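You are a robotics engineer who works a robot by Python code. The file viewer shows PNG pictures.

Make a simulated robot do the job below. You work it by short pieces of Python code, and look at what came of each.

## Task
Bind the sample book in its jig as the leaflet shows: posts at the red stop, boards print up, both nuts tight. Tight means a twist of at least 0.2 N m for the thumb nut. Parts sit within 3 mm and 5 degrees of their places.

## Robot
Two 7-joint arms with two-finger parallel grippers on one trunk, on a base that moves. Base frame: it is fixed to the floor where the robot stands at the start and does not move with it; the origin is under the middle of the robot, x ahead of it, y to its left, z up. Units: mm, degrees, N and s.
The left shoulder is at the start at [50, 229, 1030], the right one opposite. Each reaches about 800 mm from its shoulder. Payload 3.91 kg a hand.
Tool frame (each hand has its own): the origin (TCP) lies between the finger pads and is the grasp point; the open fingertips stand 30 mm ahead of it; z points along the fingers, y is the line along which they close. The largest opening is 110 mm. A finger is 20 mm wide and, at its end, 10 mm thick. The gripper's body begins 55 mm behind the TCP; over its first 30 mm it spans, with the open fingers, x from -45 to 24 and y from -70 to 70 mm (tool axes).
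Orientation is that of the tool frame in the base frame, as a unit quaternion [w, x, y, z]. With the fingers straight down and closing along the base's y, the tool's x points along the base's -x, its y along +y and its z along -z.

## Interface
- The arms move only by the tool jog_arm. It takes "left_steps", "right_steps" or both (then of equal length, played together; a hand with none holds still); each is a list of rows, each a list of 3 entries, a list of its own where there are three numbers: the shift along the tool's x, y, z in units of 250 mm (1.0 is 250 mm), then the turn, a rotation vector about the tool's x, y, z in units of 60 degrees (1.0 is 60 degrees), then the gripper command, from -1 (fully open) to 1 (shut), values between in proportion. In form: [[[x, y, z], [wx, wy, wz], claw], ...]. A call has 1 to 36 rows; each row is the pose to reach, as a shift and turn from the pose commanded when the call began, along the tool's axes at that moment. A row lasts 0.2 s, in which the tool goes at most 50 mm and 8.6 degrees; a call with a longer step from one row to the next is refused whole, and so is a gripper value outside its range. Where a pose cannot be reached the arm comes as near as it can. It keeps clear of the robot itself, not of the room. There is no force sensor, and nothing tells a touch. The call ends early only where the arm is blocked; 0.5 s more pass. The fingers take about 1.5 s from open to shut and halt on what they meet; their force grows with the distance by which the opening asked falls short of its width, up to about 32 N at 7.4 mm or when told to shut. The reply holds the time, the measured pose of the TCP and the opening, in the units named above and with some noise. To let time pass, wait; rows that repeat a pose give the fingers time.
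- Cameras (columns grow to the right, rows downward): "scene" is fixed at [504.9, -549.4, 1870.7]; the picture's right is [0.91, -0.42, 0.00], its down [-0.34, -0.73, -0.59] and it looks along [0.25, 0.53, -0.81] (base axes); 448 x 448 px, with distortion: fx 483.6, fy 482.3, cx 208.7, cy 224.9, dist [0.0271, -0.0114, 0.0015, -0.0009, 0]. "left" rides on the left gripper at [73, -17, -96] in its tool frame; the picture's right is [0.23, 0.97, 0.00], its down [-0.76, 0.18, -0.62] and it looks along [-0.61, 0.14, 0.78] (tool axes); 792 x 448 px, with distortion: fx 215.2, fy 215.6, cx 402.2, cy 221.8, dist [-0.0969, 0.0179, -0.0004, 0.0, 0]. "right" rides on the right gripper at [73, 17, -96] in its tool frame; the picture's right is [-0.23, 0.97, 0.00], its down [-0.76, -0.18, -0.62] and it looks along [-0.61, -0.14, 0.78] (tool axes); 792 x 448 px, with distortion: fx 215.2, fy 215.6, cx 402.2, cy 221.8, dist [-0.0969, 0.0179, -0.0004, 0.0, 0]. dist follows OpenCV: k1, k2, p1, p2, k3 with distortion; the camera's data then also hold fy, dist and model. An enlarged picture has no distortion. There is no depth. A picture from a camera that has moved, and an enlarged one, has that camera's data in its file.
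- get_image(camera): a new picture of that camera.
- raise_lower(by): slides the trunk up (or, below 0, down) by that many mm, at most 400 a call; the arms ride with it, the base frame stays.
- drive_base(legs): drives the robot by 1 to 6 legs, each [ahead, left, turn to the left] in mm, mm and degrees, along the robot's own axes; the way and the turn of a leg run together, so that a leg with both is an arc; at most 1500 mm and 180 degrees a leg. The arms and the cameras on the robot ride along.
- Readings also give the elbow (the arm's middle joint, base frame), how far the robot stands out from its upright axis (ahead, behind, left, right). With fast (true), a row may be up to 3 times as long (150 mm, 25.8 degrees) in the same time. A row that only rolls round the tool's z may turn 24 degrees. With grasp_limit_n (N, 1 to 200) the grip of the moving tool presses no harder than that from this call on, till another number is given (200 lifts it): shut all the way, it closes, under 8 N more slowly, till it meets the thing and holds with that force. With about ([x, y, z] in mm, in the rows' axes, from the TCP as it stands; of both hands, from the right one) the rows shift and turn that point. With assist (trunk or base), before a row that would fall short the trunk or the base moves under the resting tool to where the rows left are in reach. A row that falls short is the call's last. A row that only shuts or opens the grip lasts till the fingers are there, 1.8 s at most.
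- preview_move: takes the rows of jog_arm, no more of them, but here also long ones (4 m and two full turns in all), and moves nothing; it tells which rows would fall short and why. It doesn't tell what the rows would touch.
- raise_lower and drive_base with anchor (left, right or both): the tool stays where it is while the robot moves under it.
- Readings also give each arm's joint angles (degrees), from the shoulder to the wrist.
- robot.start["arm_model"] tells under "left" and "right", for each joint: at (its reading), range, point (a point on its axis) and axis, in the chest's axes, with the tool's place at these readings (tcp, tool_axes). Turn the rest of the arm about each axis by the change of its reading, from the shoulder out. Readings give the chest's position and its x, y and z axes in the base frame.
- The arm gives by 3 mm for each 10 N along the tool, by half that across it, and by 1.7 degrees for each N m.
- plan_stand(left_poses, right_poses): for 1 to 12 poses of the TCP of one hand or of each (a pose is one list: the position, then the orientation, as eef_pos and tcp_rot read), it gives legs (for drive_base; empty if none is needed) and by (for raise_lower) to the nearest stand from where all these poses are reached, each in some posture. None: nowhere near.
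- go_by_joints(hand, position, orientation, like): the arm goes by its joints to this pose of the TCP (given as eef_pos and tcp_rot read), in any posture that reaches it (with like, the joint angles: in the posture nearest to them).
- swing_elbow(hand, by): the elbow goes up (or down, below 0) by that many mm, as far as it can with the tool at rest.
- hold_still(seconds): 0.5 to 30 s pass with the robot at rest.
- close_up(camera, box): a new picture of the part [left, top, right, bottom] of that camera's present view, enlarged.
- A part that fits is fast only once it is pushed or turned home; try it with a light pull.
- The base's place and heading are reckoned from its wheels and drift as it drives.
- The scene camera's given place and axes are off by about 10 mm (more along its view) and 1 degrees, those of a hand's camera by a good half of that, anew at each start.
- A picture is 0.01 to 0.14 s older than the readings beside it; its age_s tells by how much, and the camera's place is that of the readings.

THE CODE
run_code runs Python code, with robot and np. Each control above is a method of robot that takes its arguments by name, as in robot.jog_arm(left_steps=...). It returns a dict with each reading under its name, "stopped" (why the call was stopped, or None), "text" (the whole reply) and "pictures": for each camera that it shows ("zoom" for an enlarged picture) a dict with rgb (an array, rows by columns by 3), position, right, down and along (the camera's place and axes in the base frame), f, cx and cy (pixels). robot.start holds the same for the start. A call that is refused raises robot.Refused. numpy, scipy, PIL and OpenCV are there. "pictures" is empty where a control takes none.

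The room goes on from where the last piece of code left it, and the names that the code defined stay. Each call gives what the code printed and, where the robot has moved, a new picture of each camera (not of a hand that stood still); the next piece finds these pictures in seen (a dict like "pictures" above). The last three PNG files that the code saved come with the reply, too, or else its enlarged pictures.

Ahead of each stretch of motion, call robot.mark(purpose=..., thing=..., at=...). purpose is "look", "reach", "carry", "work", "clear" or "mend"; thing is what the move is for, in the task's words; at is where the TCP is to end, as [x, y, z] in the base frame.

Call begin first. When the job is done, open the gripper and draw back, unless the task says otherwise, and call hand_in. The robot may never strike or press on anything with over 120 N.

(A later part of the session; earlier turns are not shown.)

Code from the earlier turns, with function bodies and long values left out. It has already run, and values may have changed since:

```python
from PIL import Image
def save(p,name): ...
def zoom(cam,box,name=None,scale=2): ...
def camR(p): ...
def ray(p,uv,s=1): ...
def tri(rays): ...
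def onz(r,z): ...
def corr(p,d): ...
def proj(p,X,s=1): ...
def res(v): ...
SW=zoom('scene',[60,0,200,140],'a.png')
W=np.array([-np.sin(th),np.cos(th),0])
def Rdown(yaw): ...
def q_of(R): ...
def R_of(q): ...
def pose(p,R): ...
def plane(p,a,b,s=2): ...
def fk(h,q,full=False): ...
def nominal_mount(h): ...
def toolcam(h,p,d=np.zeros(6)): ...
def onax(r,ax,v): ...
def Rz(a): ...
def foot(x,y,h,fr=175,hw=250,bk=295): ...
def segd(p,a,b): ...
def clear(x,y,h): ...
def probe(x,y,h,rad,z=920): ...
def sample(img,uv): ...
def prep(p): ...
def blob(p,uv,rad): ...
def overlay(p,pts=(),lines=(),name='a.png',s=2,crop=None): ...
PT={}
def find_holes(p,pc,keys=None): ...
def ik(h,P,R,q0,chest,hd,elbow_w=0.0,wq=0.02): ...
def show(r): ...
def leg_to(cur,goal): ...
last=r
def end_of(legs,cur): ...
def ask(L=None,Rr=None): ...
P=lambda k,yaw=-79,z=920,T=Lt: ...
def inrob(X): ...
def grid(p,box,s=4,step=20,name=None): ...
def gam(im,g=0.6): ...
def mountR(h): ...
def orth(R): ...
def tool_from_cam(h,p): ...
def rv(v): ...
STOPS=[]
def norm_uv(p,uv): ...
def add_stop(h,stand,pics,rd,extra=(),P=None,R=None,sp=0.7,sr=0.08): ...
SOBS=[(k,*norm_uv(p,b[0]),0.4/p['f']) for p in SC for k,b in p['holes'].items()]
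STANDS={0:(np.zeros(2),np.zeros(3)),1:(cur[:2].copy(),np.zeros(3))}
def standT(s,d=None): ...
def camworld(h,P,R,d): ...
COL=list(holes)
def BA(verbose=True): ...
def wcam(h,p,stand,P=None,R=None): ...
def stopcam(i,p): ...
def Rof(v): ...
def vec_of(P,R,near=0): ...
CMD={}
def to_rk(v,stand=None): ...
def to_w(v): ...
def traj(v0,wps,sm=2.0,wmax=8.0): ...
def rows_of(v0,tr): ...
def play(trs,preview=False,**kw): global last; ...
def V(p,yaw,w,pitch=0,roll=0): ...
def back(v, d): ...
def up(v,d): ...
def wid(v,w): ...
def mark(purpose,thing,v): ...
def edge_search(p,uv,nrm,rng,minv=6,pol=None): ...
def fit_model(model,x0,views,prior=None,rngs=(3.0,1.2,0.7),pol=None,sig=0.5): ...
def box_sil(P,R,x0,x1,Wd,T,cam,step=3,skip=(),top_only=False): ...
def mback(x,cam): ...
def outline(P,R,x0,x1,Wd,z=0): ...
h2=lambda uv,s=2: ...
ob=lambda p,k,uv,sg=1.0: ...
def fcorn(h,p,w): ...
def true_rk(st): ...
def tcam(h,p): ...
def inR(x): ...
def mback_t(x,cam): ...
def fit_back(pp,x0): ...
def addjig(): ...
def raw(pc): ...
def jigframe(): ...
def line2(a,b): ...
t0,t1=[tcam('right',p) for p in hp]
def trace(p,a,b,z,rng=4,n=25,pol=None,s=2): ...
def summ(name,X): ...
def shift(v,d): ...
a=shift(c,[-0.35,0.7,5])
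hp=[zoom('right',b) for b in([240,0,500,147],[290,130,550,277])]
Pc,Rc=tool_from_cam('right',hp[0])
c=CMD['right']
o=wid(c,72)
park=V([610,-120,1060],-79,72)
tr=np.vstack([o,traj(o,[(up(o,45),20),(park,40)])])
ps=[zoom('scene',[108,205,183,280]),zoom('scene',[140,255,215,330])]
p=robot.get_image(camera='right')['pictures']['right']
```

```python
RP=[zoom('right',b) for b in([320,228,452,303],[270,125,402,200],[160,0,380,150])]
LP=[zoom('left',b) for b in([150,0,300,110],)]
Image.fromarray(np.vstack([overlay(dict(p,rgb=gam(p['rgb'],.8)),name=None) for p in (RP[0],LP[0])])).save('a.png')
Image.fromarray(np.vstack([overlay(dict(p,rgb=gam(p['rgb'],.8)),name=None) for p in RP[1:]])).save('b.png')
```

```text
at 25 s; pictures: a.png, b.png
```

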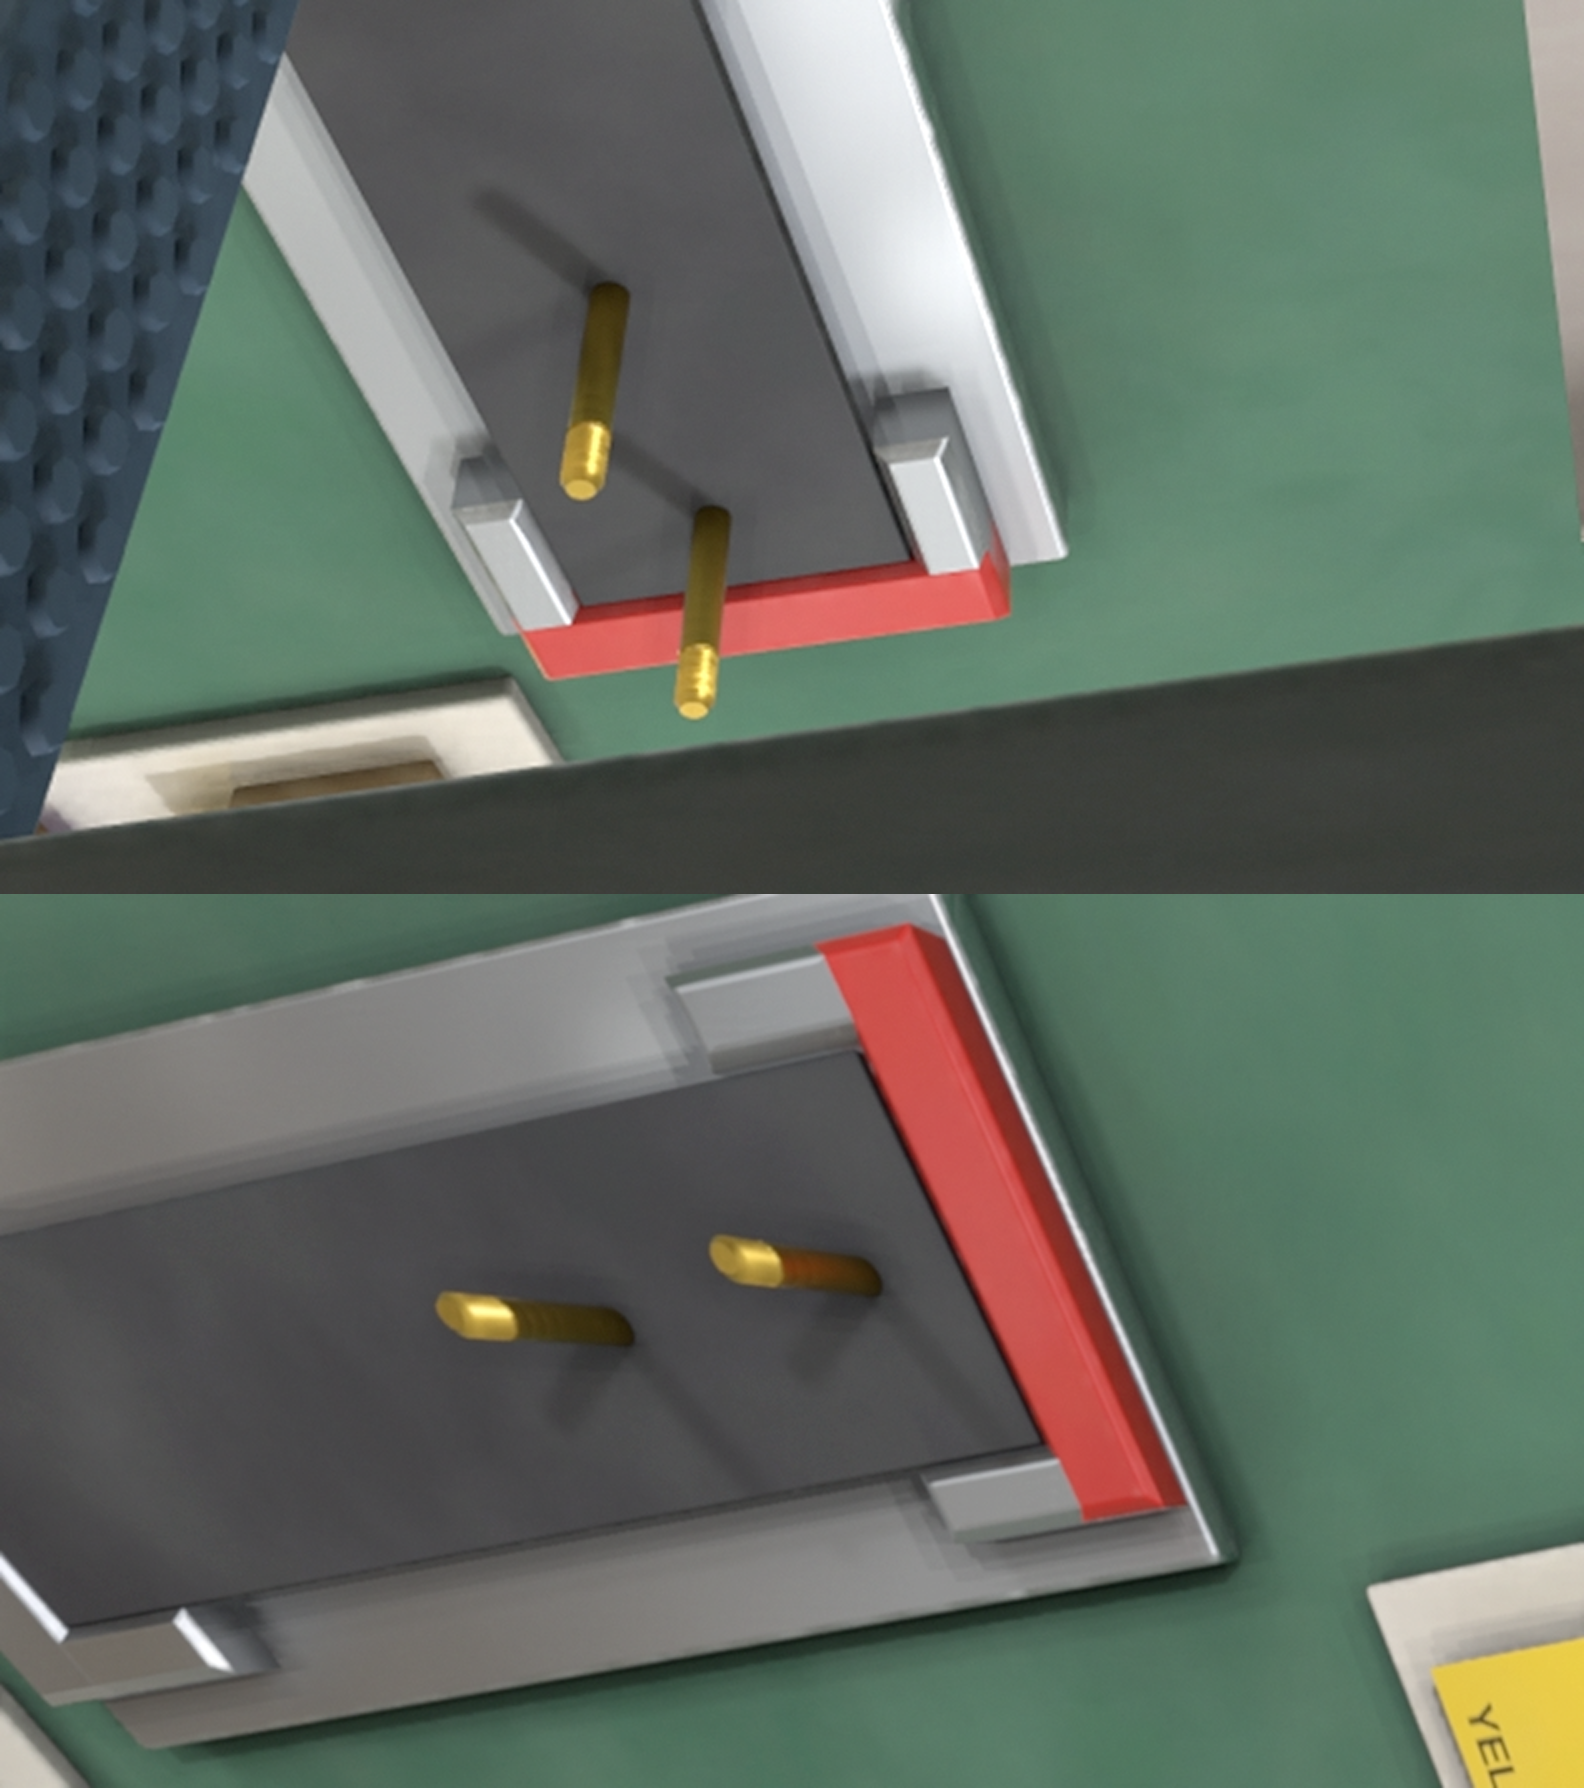

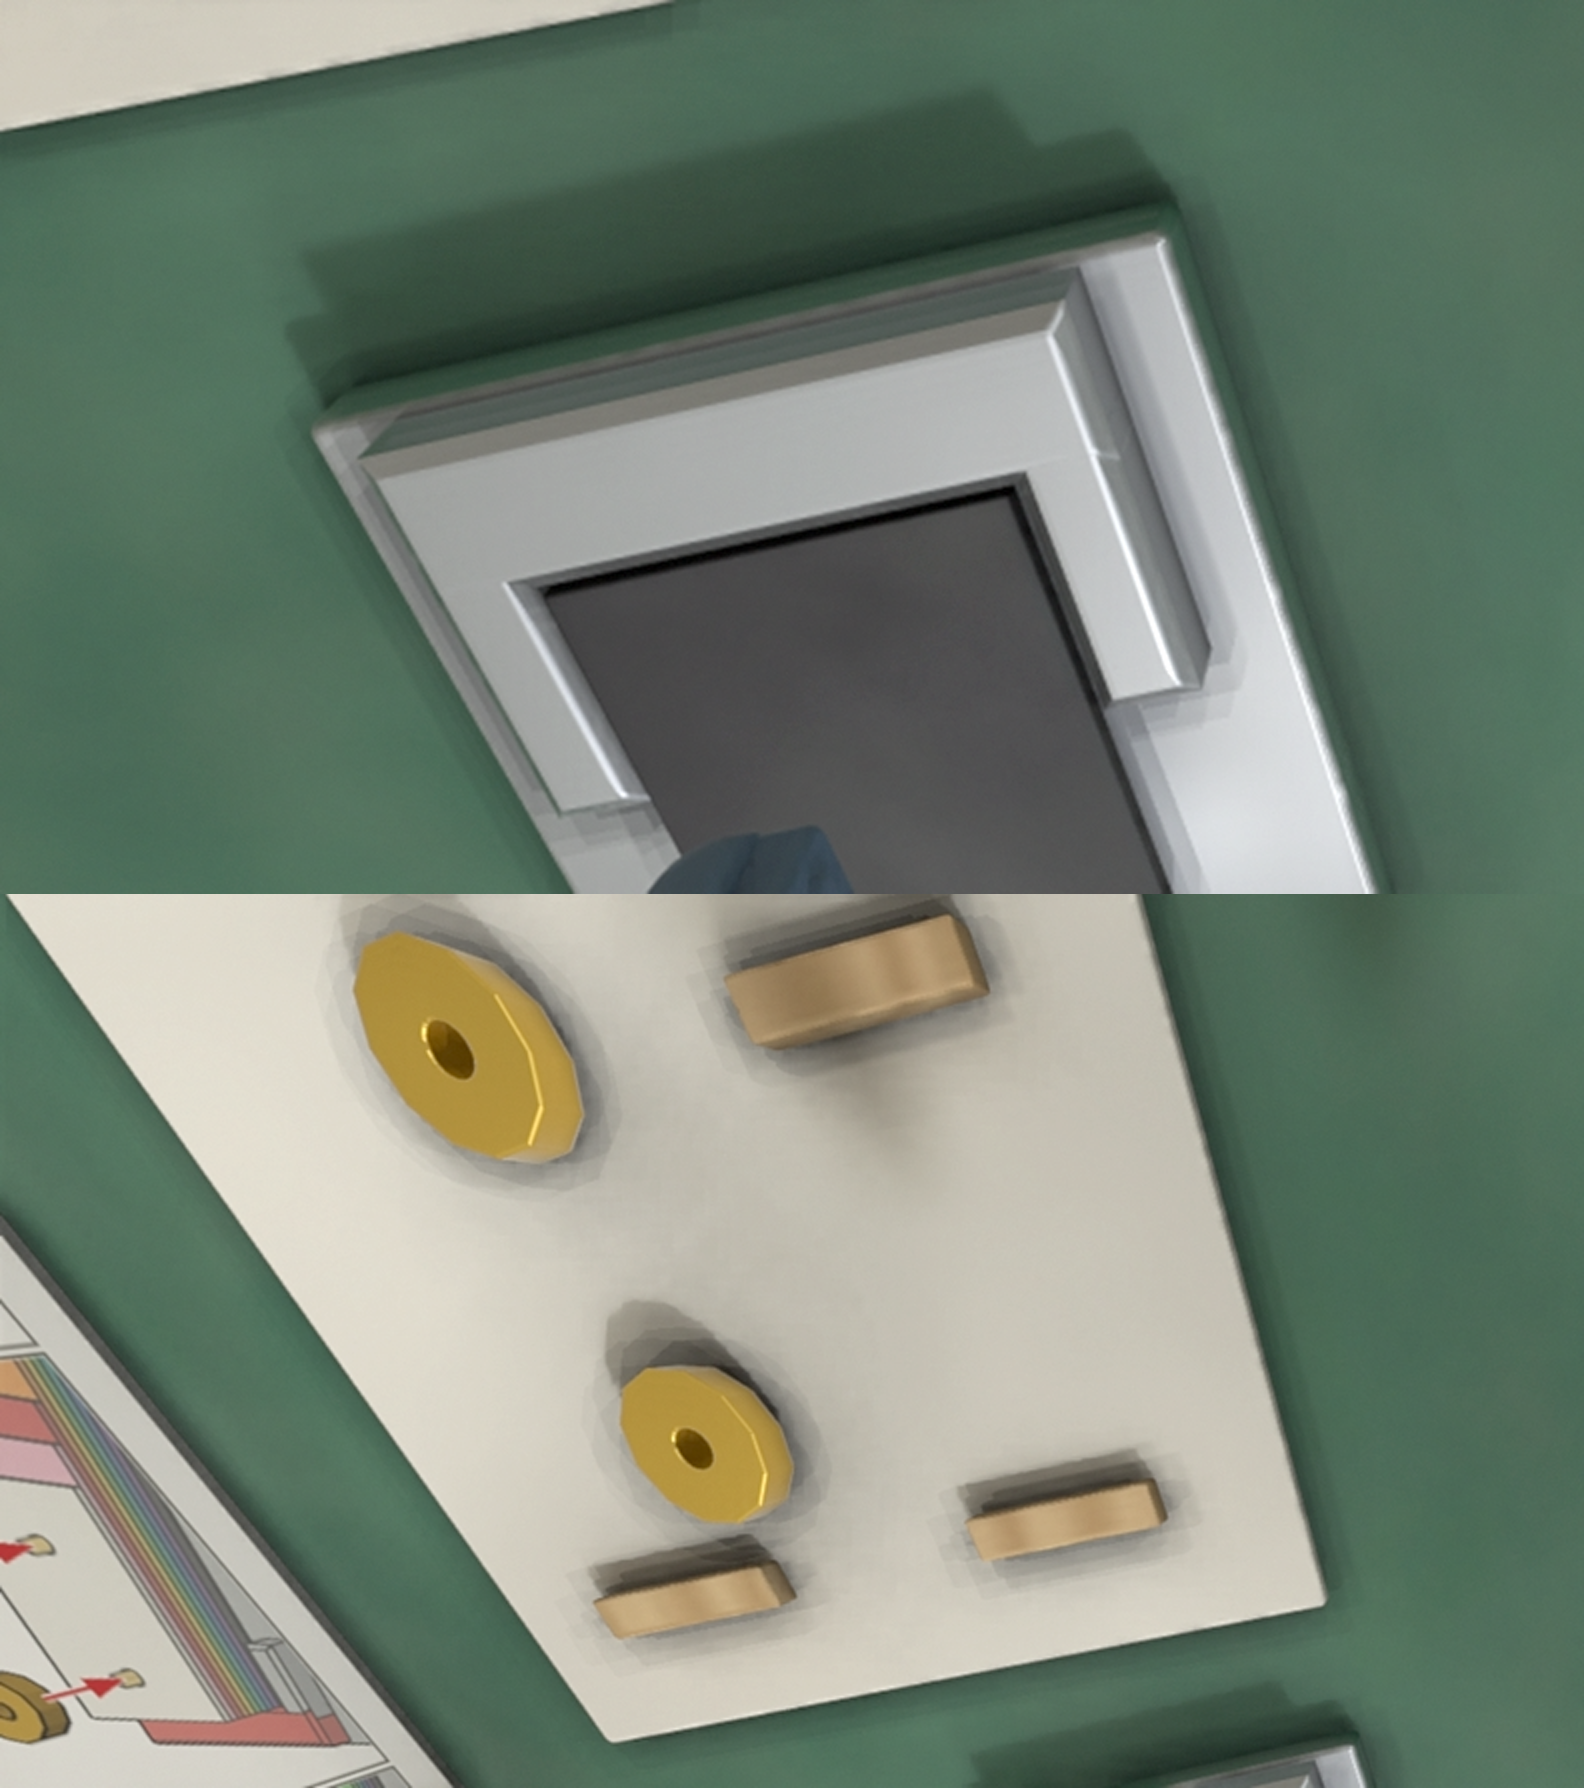

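```python
ex=[(RP[0],k,h2(u)) for k,u in dict(P1=(693,709),P2=(581,489),nSi=(929,574),nSo=(979,569),fSi=(571,625),fSo=(527,630),nSif=(893,463),nSof=(938,459),fSif=(513,518),fSof=(468,522)).items()]
ex+=[(RP[1],k,h2(u)) for k,u in dict(nEi=(1025,471),fEi=(506,581),nEif=(1114,701),nEof=(1181,686),fEif=(622,796),fEof=(561,811)).items()]
ex+=[(RP[2],k,h2(u)) for k,u in dict(nutB=(450,155),nutA=(692,554),trayLn=(1324,709)).items()]
Pc,Rc=tool_from_cam('right',RP[0]);Pavg=(Pc+last['right_eef_pos']+CMD['right'][:3]+[-.5,-.4,-.1])/3
add_stop('right',1,RP,last,ex,P=Pavg,sp=0.6)
STOPS[3]['obs']+=[ob(LP[0],k,h2(u),1.2) for k,u in dict(P1=(727,363),P2=(453,417),nSi=(852,122),nSo=(825,63)).items()]
PT['P1']=np.array([655,121,936.]);PT['P2']=np.array([665,70,936.])
BA()
for k in('P1','P2','nSi','fSi','nEi','fEi','nutA','nutB','purple1','red1'): print(k,PT[k])
print(np.linalg.norm(PT['P1']-PT['P2']),np.degrees(np.arctan2(*(PT['P1']-PT['P2'])[1::-1])),jigframe())
a=stopcam(5,RP[0]);b=stopcam(3,LP[0]);c_=stopcam(5,RP[1])
print('board corners',tri([ray(a,(908,562),2),ray(b,(858,159),2)]),tri([ray(a,(581,608),2),ray(b,(1038,544),2)]))
print('post bases',tri([ray(a,(712,521),2),ray(b,(864,381),2)]),tri([ray(a,(610,298),2),ray(b,(615,432),2)]))
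print('E corners',tri([ray(c_,(1006,504),2),ray(wcam('scene',ps[1],0),(1340-896,629),2)]))
```

```text
scene [ 8.36 -0.96  4.06  0.29  0.52 -0.73  0.11] +- [1.54 1.51 3.15 0.06 0.08 0.08 0.25]
left [-2.07  1.16 -2.88  0.23 -0.68  0.23 -0.24] +- [0.3  0.41 0.95 0.11 0.09 0.08 0.22]
right [ 3.47 -4.03  7.37 -0.44  0.58 -0.03 -0.07] +- [0.23 0.33 0.86 0.08 0.08 0.07 0.14]
finger [ 9.6   0.67 29.97] stands {1: array([ 0.53, -0.44, -0.06])} rms [0.39, 0.51, 0.31, 0.56, 0.39, 0.51, 0.59]
stop corr [[ 0.09  0.32 -0.26 -0.03  0.08  0.02]
 [-0.13 -0.3   0.01 -0.04  0.01 -0.03]
 [-0.62  0.03  0.89  0.    0.    0.05]
 [ 0.11 -0.16  0.32  0.03 -0.01  0.02]
 [ 0.22  0.16 -0.2  -0.   -0.03 -0.07]
 [ 0.16 -0.02 -0.44  0.09  0.01 -0.02]]
board z 895.7831431990755 +- 0.9507537351199791 spacing 52.0718947075791
P1 [654.87 121.28 935.9 ]
P2 [664.34  70.05 936.03]
nSi [621.16 135.87 902.63]
fSi [680.88 147.04 902.42]
nEi [663.69 -90.66 902.39]
fEi [723.05 -79.76 902.3 ]
nutA [ 766.22 -175.3   898.94]
nutB [ 776.81 -230.25  899.1 ]
purple1 [776.59 417.17 895.78]
red1 [904.92 586.68 895.8 ]
52.101140566710974 100.46886696729945 (array([671.73,  30.54, 902.38]), np.float64(100.47855842697749), array([651.07, 141.58, 902.41]), array([693.37, -85.21, 902.34]), array([653.69, 128.05, 902.02]), array([689.76, -66.97, 902.74]))
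board corners (array([624.99, 134.05, 901.3 ]), [0.0, 0.0]) (array([678.1 , 143.67, 901.68]), [0.6, 0.6])
post bases (array([654.82, 121.32, 902.18]), [0.2, 0.2]) (array([664.41,  69.89, 902.07]), [0.1, 0.1])
E corners (array([665.98, -87.54, 903.61]), [0.0, 0.0])
at 25 s; pictures: none, as the robot has not moved
```

```python
def board_grip(k,s=37.0,zin=23.5):
    a,b=PT[k+'1'],PT[k+'2'];d=(b-a)/np.linalg.norm(b-a);d[2]=0;yaw=np.degrees(np.arctan2(d[1],d[0]))%360
    return V(a+d*s+[0,0,zin],yaw,68)
for k in COL: print(k,board_grip(k),ik('left',board_grip(k)[:3],Rof(board_grip(k)),np.array([100,60,-105,80,-80,80,-40.]),np.array([207,155,1150.]),-42))
print(ik('left',[661.6,85,935],Rdown(-79.5),np.array([100,60,-105,80,-80,80,-40.]),np.array([207,155,1150.]),-42))
mark('reach','purple board',to_rk(board_grip('purple')))
r=robot.drive_base(legs=[[0,0,-32]],anchor='left');show(r);last=r
```

```text
green [677.29 501.48 919.28 281.73   0.     0.    68.  ] (array([ 87.85, 135.59, -97.42, 117.16, -92.72,  81.36, -54.6 ]), np.float64(0.010261949294788561), array([ 397.75,  602.33, 1155.19]))
pink [755.64 517.7  919.29 281.77   0.     0.    68.  ] (array([ 90.77, 122.69, -97.62,  99.28, -91.55,  83.19, -59.53]), np.float64(0.007517490382964749), array([ 467.11,  594.41, 1145.31]))
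teal [834.01 534.07 919.28 281.72   0.     0.    68.  ] (array([ 94.32, 109.  , -99.88,  77.41, -90.11,  84.04, -67.74]), np.float64(0.0049061271175142645), array([ 536.97,  569.08, 1140.37]))
red [912.52 550.47 919.3  281.85   0.     0.    68.  ] (array([  97.24,   90.75, -107.67,   45.58,  -82.73,   82.5 ,  -81.79]), np.float64(0.012062741867461646), array([ 616.53,  511.86, 1145.85]))
yellow [720.54 310.64 919.29 281.78   0.     0.    68.  ] (array([  95.9 ,  105.35, -103.08,  123.  ,  -95.35,   84.66,  -18.15]), np.float64(0.009200135516284184), array([ 554.39,  559.55, 1138.98]))
purple [784.1  380.94 919.28 281.7    0.     0.    68.  ] (array([  95.54,  106.9 , -101.51,  106.03,  -93.27,   84.49,  -36.85]), np.float64(0.007148734985655297), array([ 547.14,  563.68, 1139.12]))
orange [877.34 326.15 919.3  281.78   0.     0.    68.  ] (array([  99.02,   86.54, -107.07,   83.14,  -88.49,   82.07,  -39.81]), np.float64(0.003221562127013094), array([ 632.05,  495.28, 1150.11]))
blue [943.93 399.43 919.28 281.83   0.     0.    68.  ] (array([  96.99,   79.82, -108.49,   55.48,  -82.34,   81.17,  -61.3 ]), np.float64(0.006236495397594393), array([ 654.05,  466.71, 1152.64]))
(array([ 100.56,   61.79, -107.36,  120.74,  -89.81,   80.56,   20.67]), np.float64(0.011278541302845033), array([ 694.28,  379.92, 1174.04]))
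time: 28.2
left_eef_pos: [744.1, 361.8, 1158.4]
left_tcp_rot: [0.0, 0.087, 0.996, -0.002]
left_width: 110.3
left_joint angles: [141.3, 75.9, -113.2, 97.7, -74.0, 114.6, -138.3]
left_elbow: [560.5, 562.6, 1215.5]
right_eef_pos: [498.6, -235.8, 1057.8]
right_tcp_rot: [0.001, -0.656, 0.755, -0.001]
right_width: 72.2
right_joint angles: [130.6, 41.5, -124.9, 104.3, -62.5, 78.4, 120.1]
right_elbow: [219.8, -330.5, 1300.4]
trunk travel left (down, up): [-370.0, 133.0]
robot x, y, heading: [204.7, 159.4, -28.8]
stands out: [504.0, 295.0, 586.0, 495.0]
chest position: [207.0, 155.5, 1150.9]
chest axes: [[0.8773, -0.4799, 0.0], [0.4799, 0.8773, -0.0001], [0.0, 0.0001, 1.0]]
cut short: leg 1
at 28 s; pictures: scene, right
```

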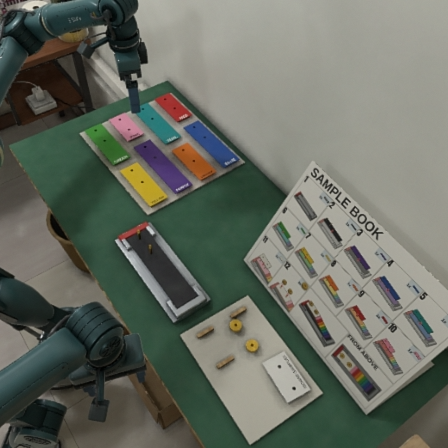

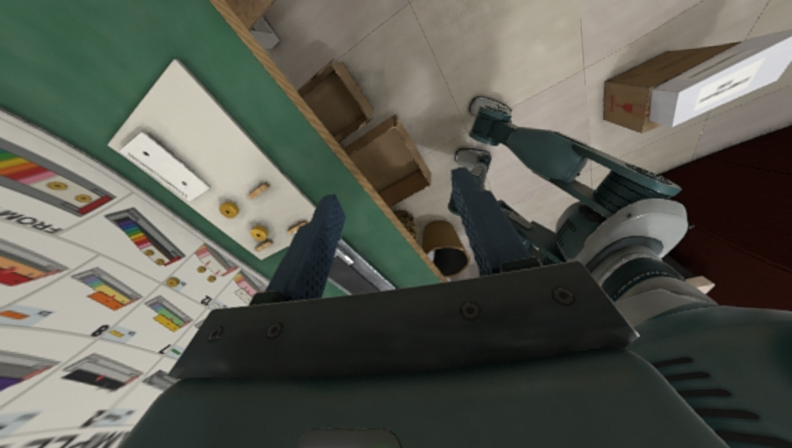

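```python
r=robot.drive_base(legs=[[0,0,-12]]);show(r);last=r
STANDS[2]=(np.array([207.,155.5]),STANDS[1][1].copy());STAND=2
H2={'left':[zoom('left',b) for b in ([60,0,330,150],[330,10,620,200])],'right':[zoom('right',[100,60,340,260])]}
ims=[]
for h in H2:
    for p in H2[h]:
        pc=wcam(h,p,2);o=find_holes(p,pc,[k+i for k in COL+['cover'] for i in '12']+['nutA','nutB']);p['holes']=o
        print(h,{k:np.round(b[0]-proj(pc,PT[k]),1).tolist() for k,b in o.items()})
        ims.append(overlay(p,[b[0] for b in o.values()]+[proj(pc,PT[k]) for k in('P1','P2')],name=None,s=1))
ps=zoom('scene',[108,205,183,280],'b.png')
Image.fromarray(np.vstack(ims)).save('a.png')
```

```text
time: 29.5
left_eef_pos: [775.0, 245.8, 1159.0]
left_tcp_rot: [0.0, 0.189, 0.982, -0.001]
left_width: 110.3
left_joint angles: [141.3, 75.9, -113.2, 97.7, -74.0, 114.7, -138.3]
left_elbow: [639.0, 477.6, 1218.5]
right_eef_pos: [410.5, -287.5, 1059.4]
right_tcp_rot: [0.001, -0.573, 0.82, 0.0]
right_width: 72.2
right_joint angles: [130.6, 41.5, -124.9, 104.4, -62.5, 78.4, 120.1]
right_elbow: [118.0, -321.5, 1296.5]
trunk travel left (down, up): [-370.0, 133.0]
robot x, y, heading: [208.9, 154.9, -40.6]
stands out: [504.0, 295.0, 586.0, 495.0]
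chest position: [207.2, 155.8, 1150.9]
chest axes: [[0.7577, -0.6526, 0.0001], [0.6526, 0.7577, -0.0004], [0.0002, 0.0004, 1.0]]
left {}
left {'green2': [2.0, -3.2], 'pink1': [2.0, -3.0], 'pink2': [2.1, -2.9], 'teal1': [2.1, -2.8], 'teal2': [1.9, -2.6], 'red1': [2.0, -2.4], 'red2': [1.9, -2.4], 'yellow1': [1.8, -2.5], 'yellow2': [1.8, -2.4], 'purple1': [1.9, -2.6], 'purple2': [1.8, -2.2], 'orange1': [1.7, -2.2], 'orange2': [1.6, -2.1], 'blue1': [1.6, -2.0]}
right {'cover1': [1.2, 2.3], 'cover2': [0.5, 2.0]}
at 30 s; pictures: scene, right, left, b.png, a.png
```

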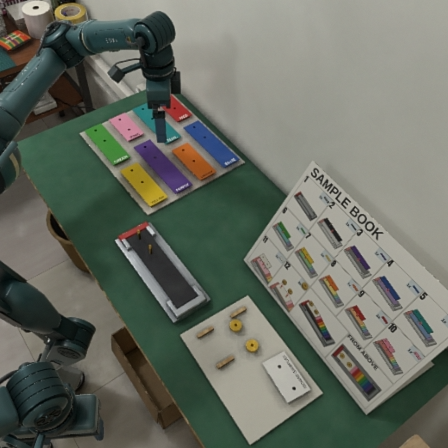

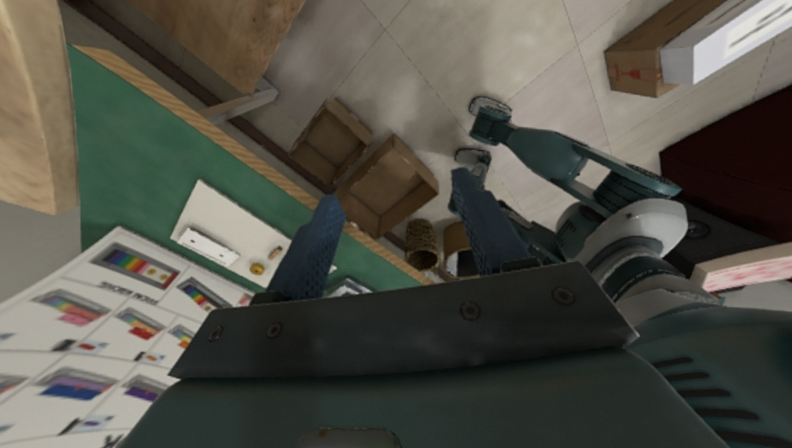

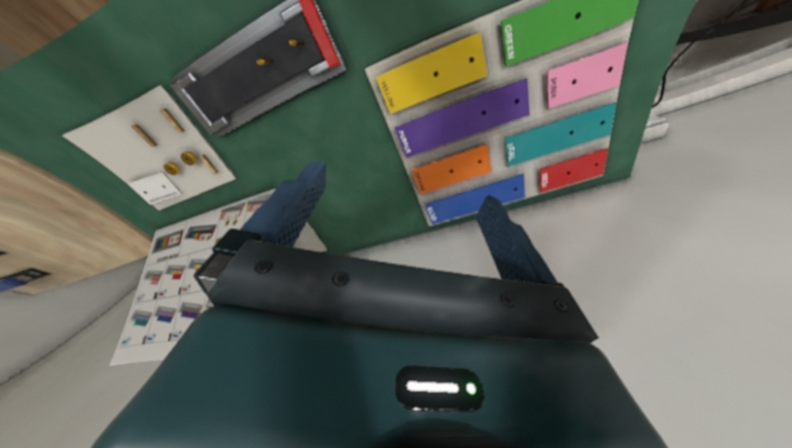

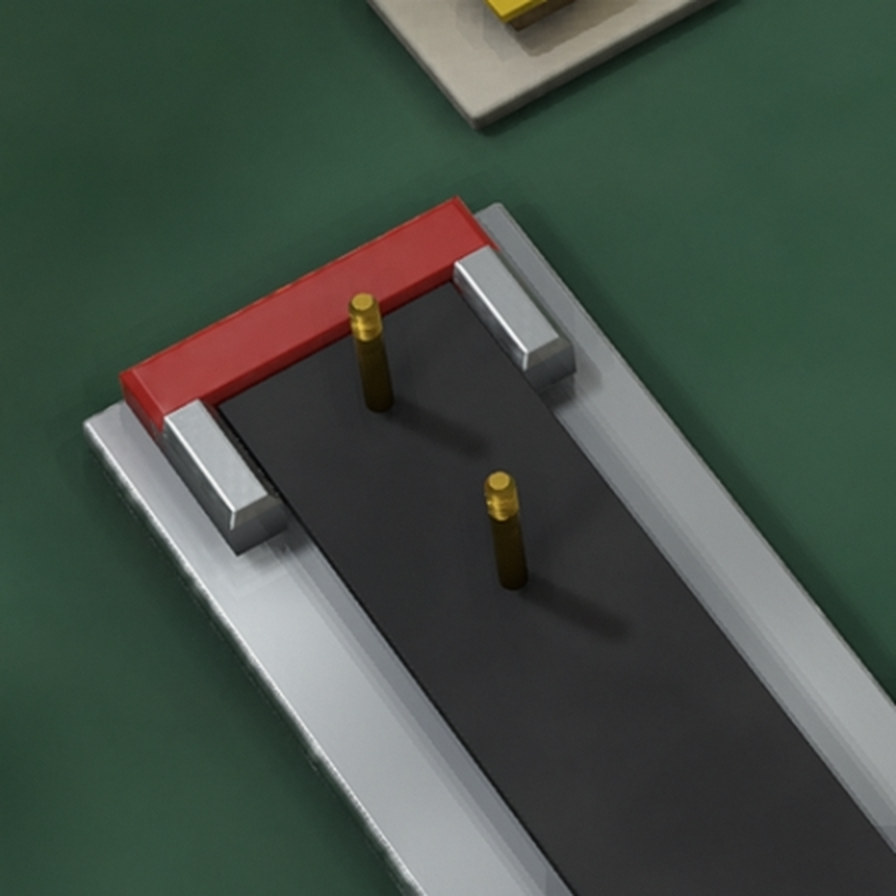

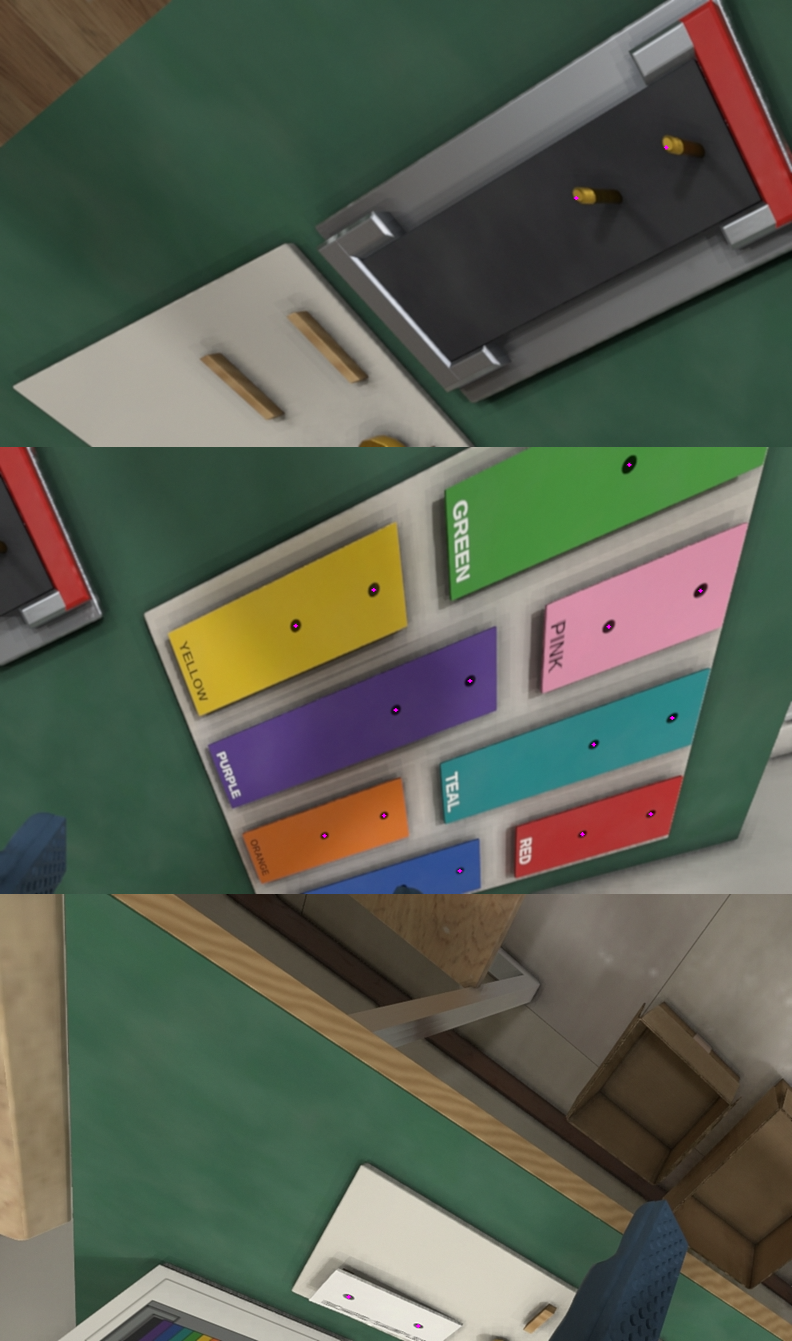

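```python
lp=zoom('left',[215,5,347,80],'a.png');lw=zoom('left',[560,100,700,190],'b.png')
SOBS+=[('P1',*norm_uv(ps,h2((363,301))),0.6/ps['f']),('P2',*norm_uv(ps,h2((499,480))),0.6/ps['f'])]
stL=add_stop('left',2,H2['left'],last);add_stop('right',2,H2['right'],last);BA()
pc=stopcam(6,lp);print(proj(pc,np.array([PT['P1'],PT['P2']]),2))
```

```text
scene [ 8.49 -0.92  4.65  0.3   0.5  -0.74  0.12] +- [1.47 1.47 3.08 0.06 0.08 0.07 0.25]
left [-2.1   1.19 -2.99  0.23 -0.67  0.21 -0.21] +- [0.28 0.39 0.94 0.1  0.08 0.07 0.2 ]
right [ 3.45 -4.01  7.38 -0.43  0.59 -0.04 -0.07] +- [0.22 0.33 0.85 0.08 0.07 0.07 0.14]
finger [ 9.6   0.67 29.97] stands {1: array([ 0.43, -0.34, -0.06]), 2: array([ 0.35, -0.38, -0.18])} rms [0.39, 0.51, 0.31, 0.56, 0.39, 0.51, 0.61, 0.22, 0.39]
stop corr [[-0.55 -0.01  0.83 -0.01  0.    0.05]
 [ 0.03 -0.29  0.2   0.02 -0.    0.01]
 [ 0.22  0.25 -0.19 -0.   -0.03 -0.06]
 [ 0.19  0.04 -0.41  0.1   0.01 -0.02]
 [ 0.22  0.05  0.37 -0.01 -0.01  0.02]
 [-0.22 -0.05 -0.18 -0.01  0.02 -0.  ]]
board z 895.8484894131362 +- 0.8804477062659936 spacing 52.04128928921804
[[928.3  468.94]
 [600.74 654.46]]
at 30 s; pictures: a.png, b.png
```

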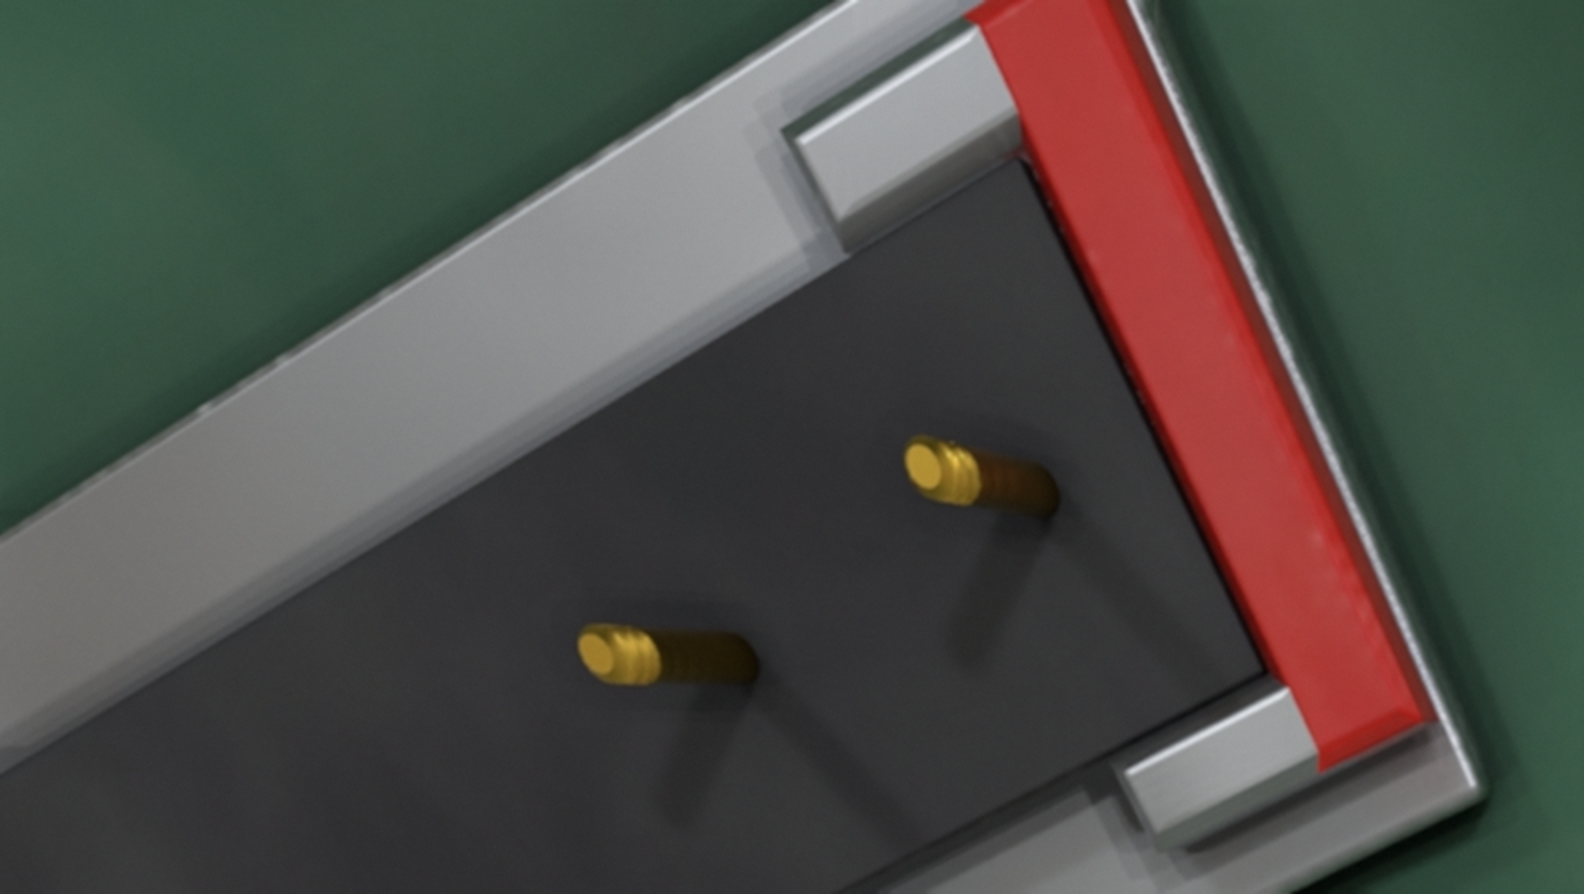

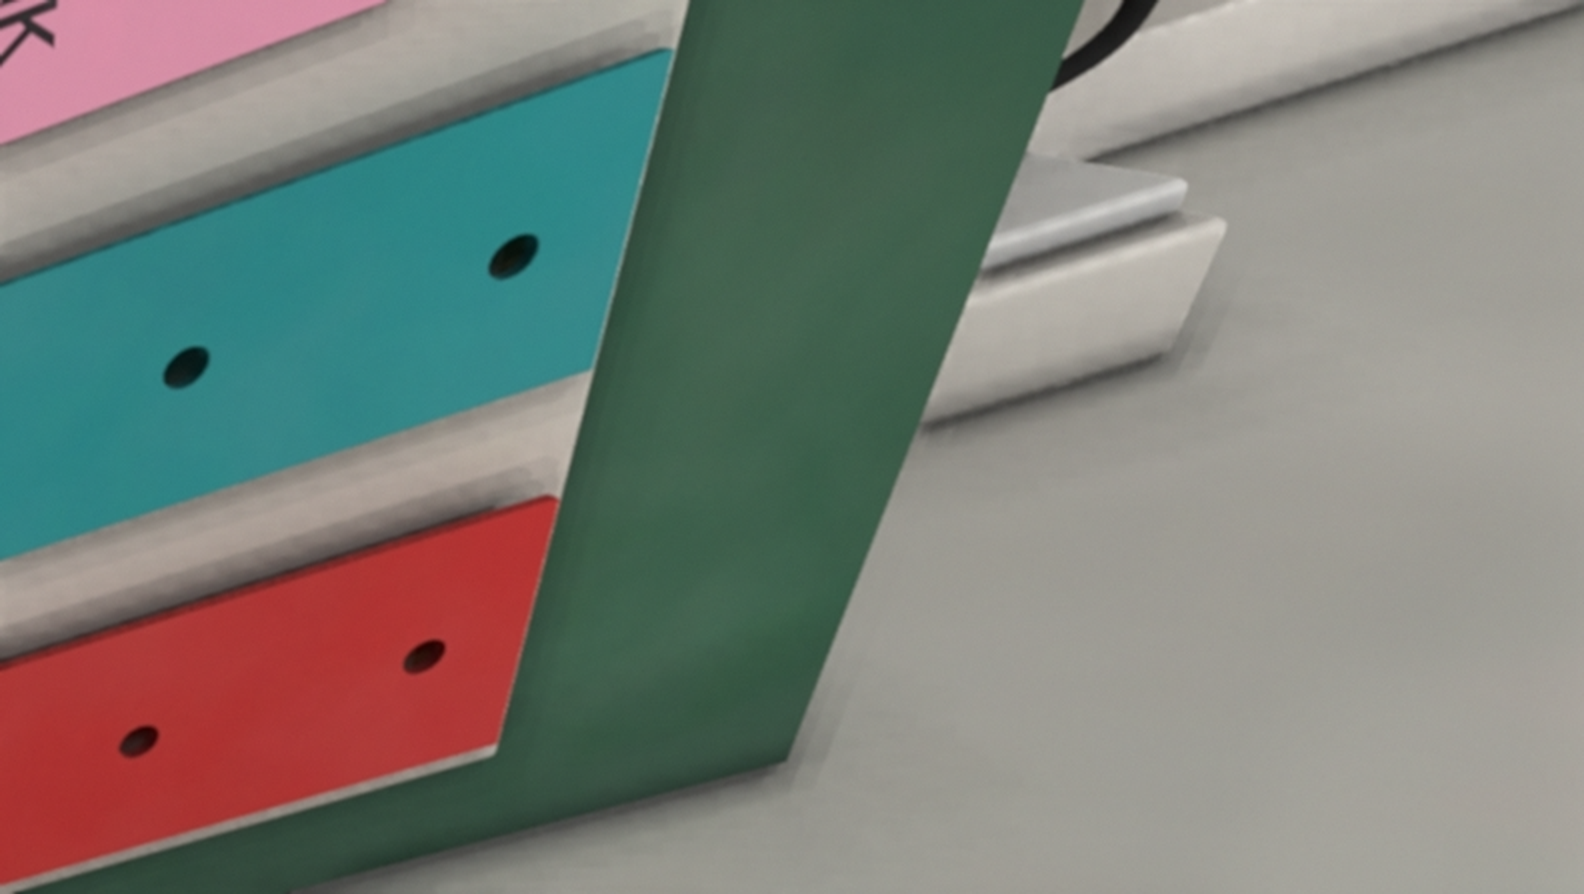

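```python
STOPS[6]['obs']+=[ob(lp,k,h2(u),0.8) for k,u in dict(P1=(923,467),P2=(596,653),nSi=(1017,107),nSo=(978,31),nSif=(838,221),nSof=(798,144),fSi=(1289,690),fSo=(1316,752),fSif=(1129,774),fSof=(1157,835)).items()]
BA(False)
a=stopcam(6,lw);b=wcam('scene',SW,0)
tc,e=tri([ray(a,(787,760),2),ray(b,(688,513),2)]);print('table corner',tc,e)
sb,e=tri([ray(a,(1172,345),2),ray(b,(541,527),2)]);print('socket at wall',sb,e)
n1,c1=plane(b,(262,370),(475,595));n2,c2=plane(a,(1090,160),(1580,10));d=np.cross(n1,n2);d/=np.linalg.norm(d);tk=np.linalg.solve([n1,n2,W],[c1,c2,700]);print('trunking',tk,np.degrees(np.arctan2(-d[0],d[1])))
sc=wcam('scene',robot.start['pictures']['scene'],0);e1=onz(ray(sc,(240,153)),tc[2]);e2=onz(ray(sc,(285,194)),tc[2]);print(e1,e2,np.degrees(np.arctan2(-(tc-e2)[0],(tc-e2)[1])))
a2=stopcam(6,robot.get_image(camera='left')['pictures']['left']);e3=onz(ray(a2,(330,252)),tc[2]);print(e3,np.degrees(np.arctan2(-(tc-e3)[0],(tc-e3)[1])))
ta=np.arctan2(-(tc-e3)[0],(tc-e3)[1]);Nw=np.array([np.cos(ta),np.sin(ta),0])
for k in('red','blue'): g=board_grip(k)[:3];print(k,[(X-g)@Nw for X in(tc,sb,tk)])
CMD['left']=np.r_[true_rk(STOPS[6]),110];print(CMD['left'])
G=board_grip('purple');pre=to_rk(up(G,35))
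tr=traj(CMD['left'],[(up(pre,40),42),(pre,20)]);play({'left':tr},preview=True)
```

```text
table corner [955.27 695.13 875.1 ] [0.3, 0.3]
socket at wall [937.22 900.23 728.4 ] [0.2, 0.2]
trunking [970.18 901.69 554.16] 150.16655364257838
[1021.29  304.47  875.1 ] [1062.17  118.49  875.1 ] 10.502338605853236
[1066.28   -1.39  875.1 ] 9.055802843060173
red [np.float64(65.32058039907452), np.float64(79.77807815013357), np.float64(112.554450827331)]
blue [np.float64(58.040132993746546), np.float64(72.4976307448056), np.float64(105.27400342200303)]
[ 774.77  246.28 1158.34  158.09    0.03    0.2   110.  ]
20 rows every row is in reach
at 30 s; pictures: scene
```

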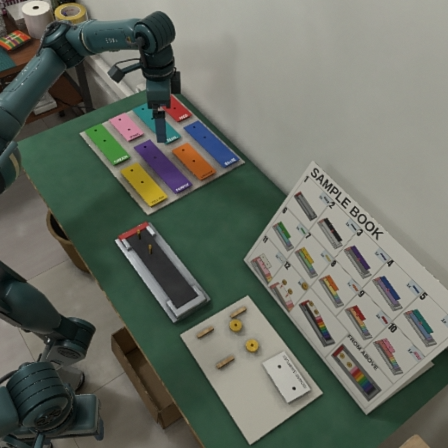

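```python
mark('reach','purple board',to_rk(G))
r=play({'left':tr})
def look_holes(h,boxes,keys,P=None,R=None):
    pp=[zoom(h,b) for b in boxes];ims=[]
    for p in pp:
        pc=wcam(h,p,STAND,P,R);o=find_holes(p,pc,keys);p['holes']=o
        print({k:np.round((b[0]-proj(pc,PT[k]))/p['f']*((PT[k]-pc['position'])@pc['along']),2).tolist() for k,b in o.items()})
        ims.append(overlay(p,[b[0] for b in o.values()],name=None,s=1))
    return pp,ims
allk=[k+i for k in COL for i in '12']
pp,ims=look_holes('left',[[340,140,500,290],[200,100,420,280],[440,130,680,300]],allk)
FT3=[zoom('left',[270,145,402,220]),zoom('left',[385,165,517,240])]
print([fcorn('left',p,last['left_width']) for p in FT3])
Image.fromarray(np.vstack(ims)).save('a.png')
Image.fromarray(np.vstack([overlay(dict(p,rgb=gam(p['rgb'])),fcorn('left',p,last['left_width']),name=None) for p in FT3])).save('b.png')
Pc,Rc=tool_from_cam('left',pp[0]);print(vec_of(Pc,Rc,280)-CMD['left'][:6])
```

```text
left rows 20 cmd [782.81 383.03 954.26 281.92   0.     0.    68.  ] err [-0.41 -0.73  0.64  0.17  0.16 -0.02] w 68.1 q [125.1, 107.8, -117.0, 106.3, -97.9, 99.1, -36.9] chest [206.7, 155.9, 1150.9]
{'yellow1': [-2.15, 1.45], 'purple1': [-1.37, 1.13], 'purple2': [-1.48, 1.59]}
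{'purple1': [-1.41, 1.12], 'purple2': [-1.49, 1.54], 'blue1': [-0.14, 1.61]}
{'yellow1': [-2.17, 1.36]}
[array([[ 543.34,  156.63],
       [ 528.54,  299.15],
       [1118.67,  275.23],
       [1062.68,  401.04]]), array([[-148.91,   33.79],
       [-163.96,  178.71],
       [ 436.07,  154.39],
       [ 379.14,  282.3 ]])]
[ 0.51  1.44 -0.61  0.12  0.18  0.06]
at 34 s; pictures: scene, left, a.png, b.png
```

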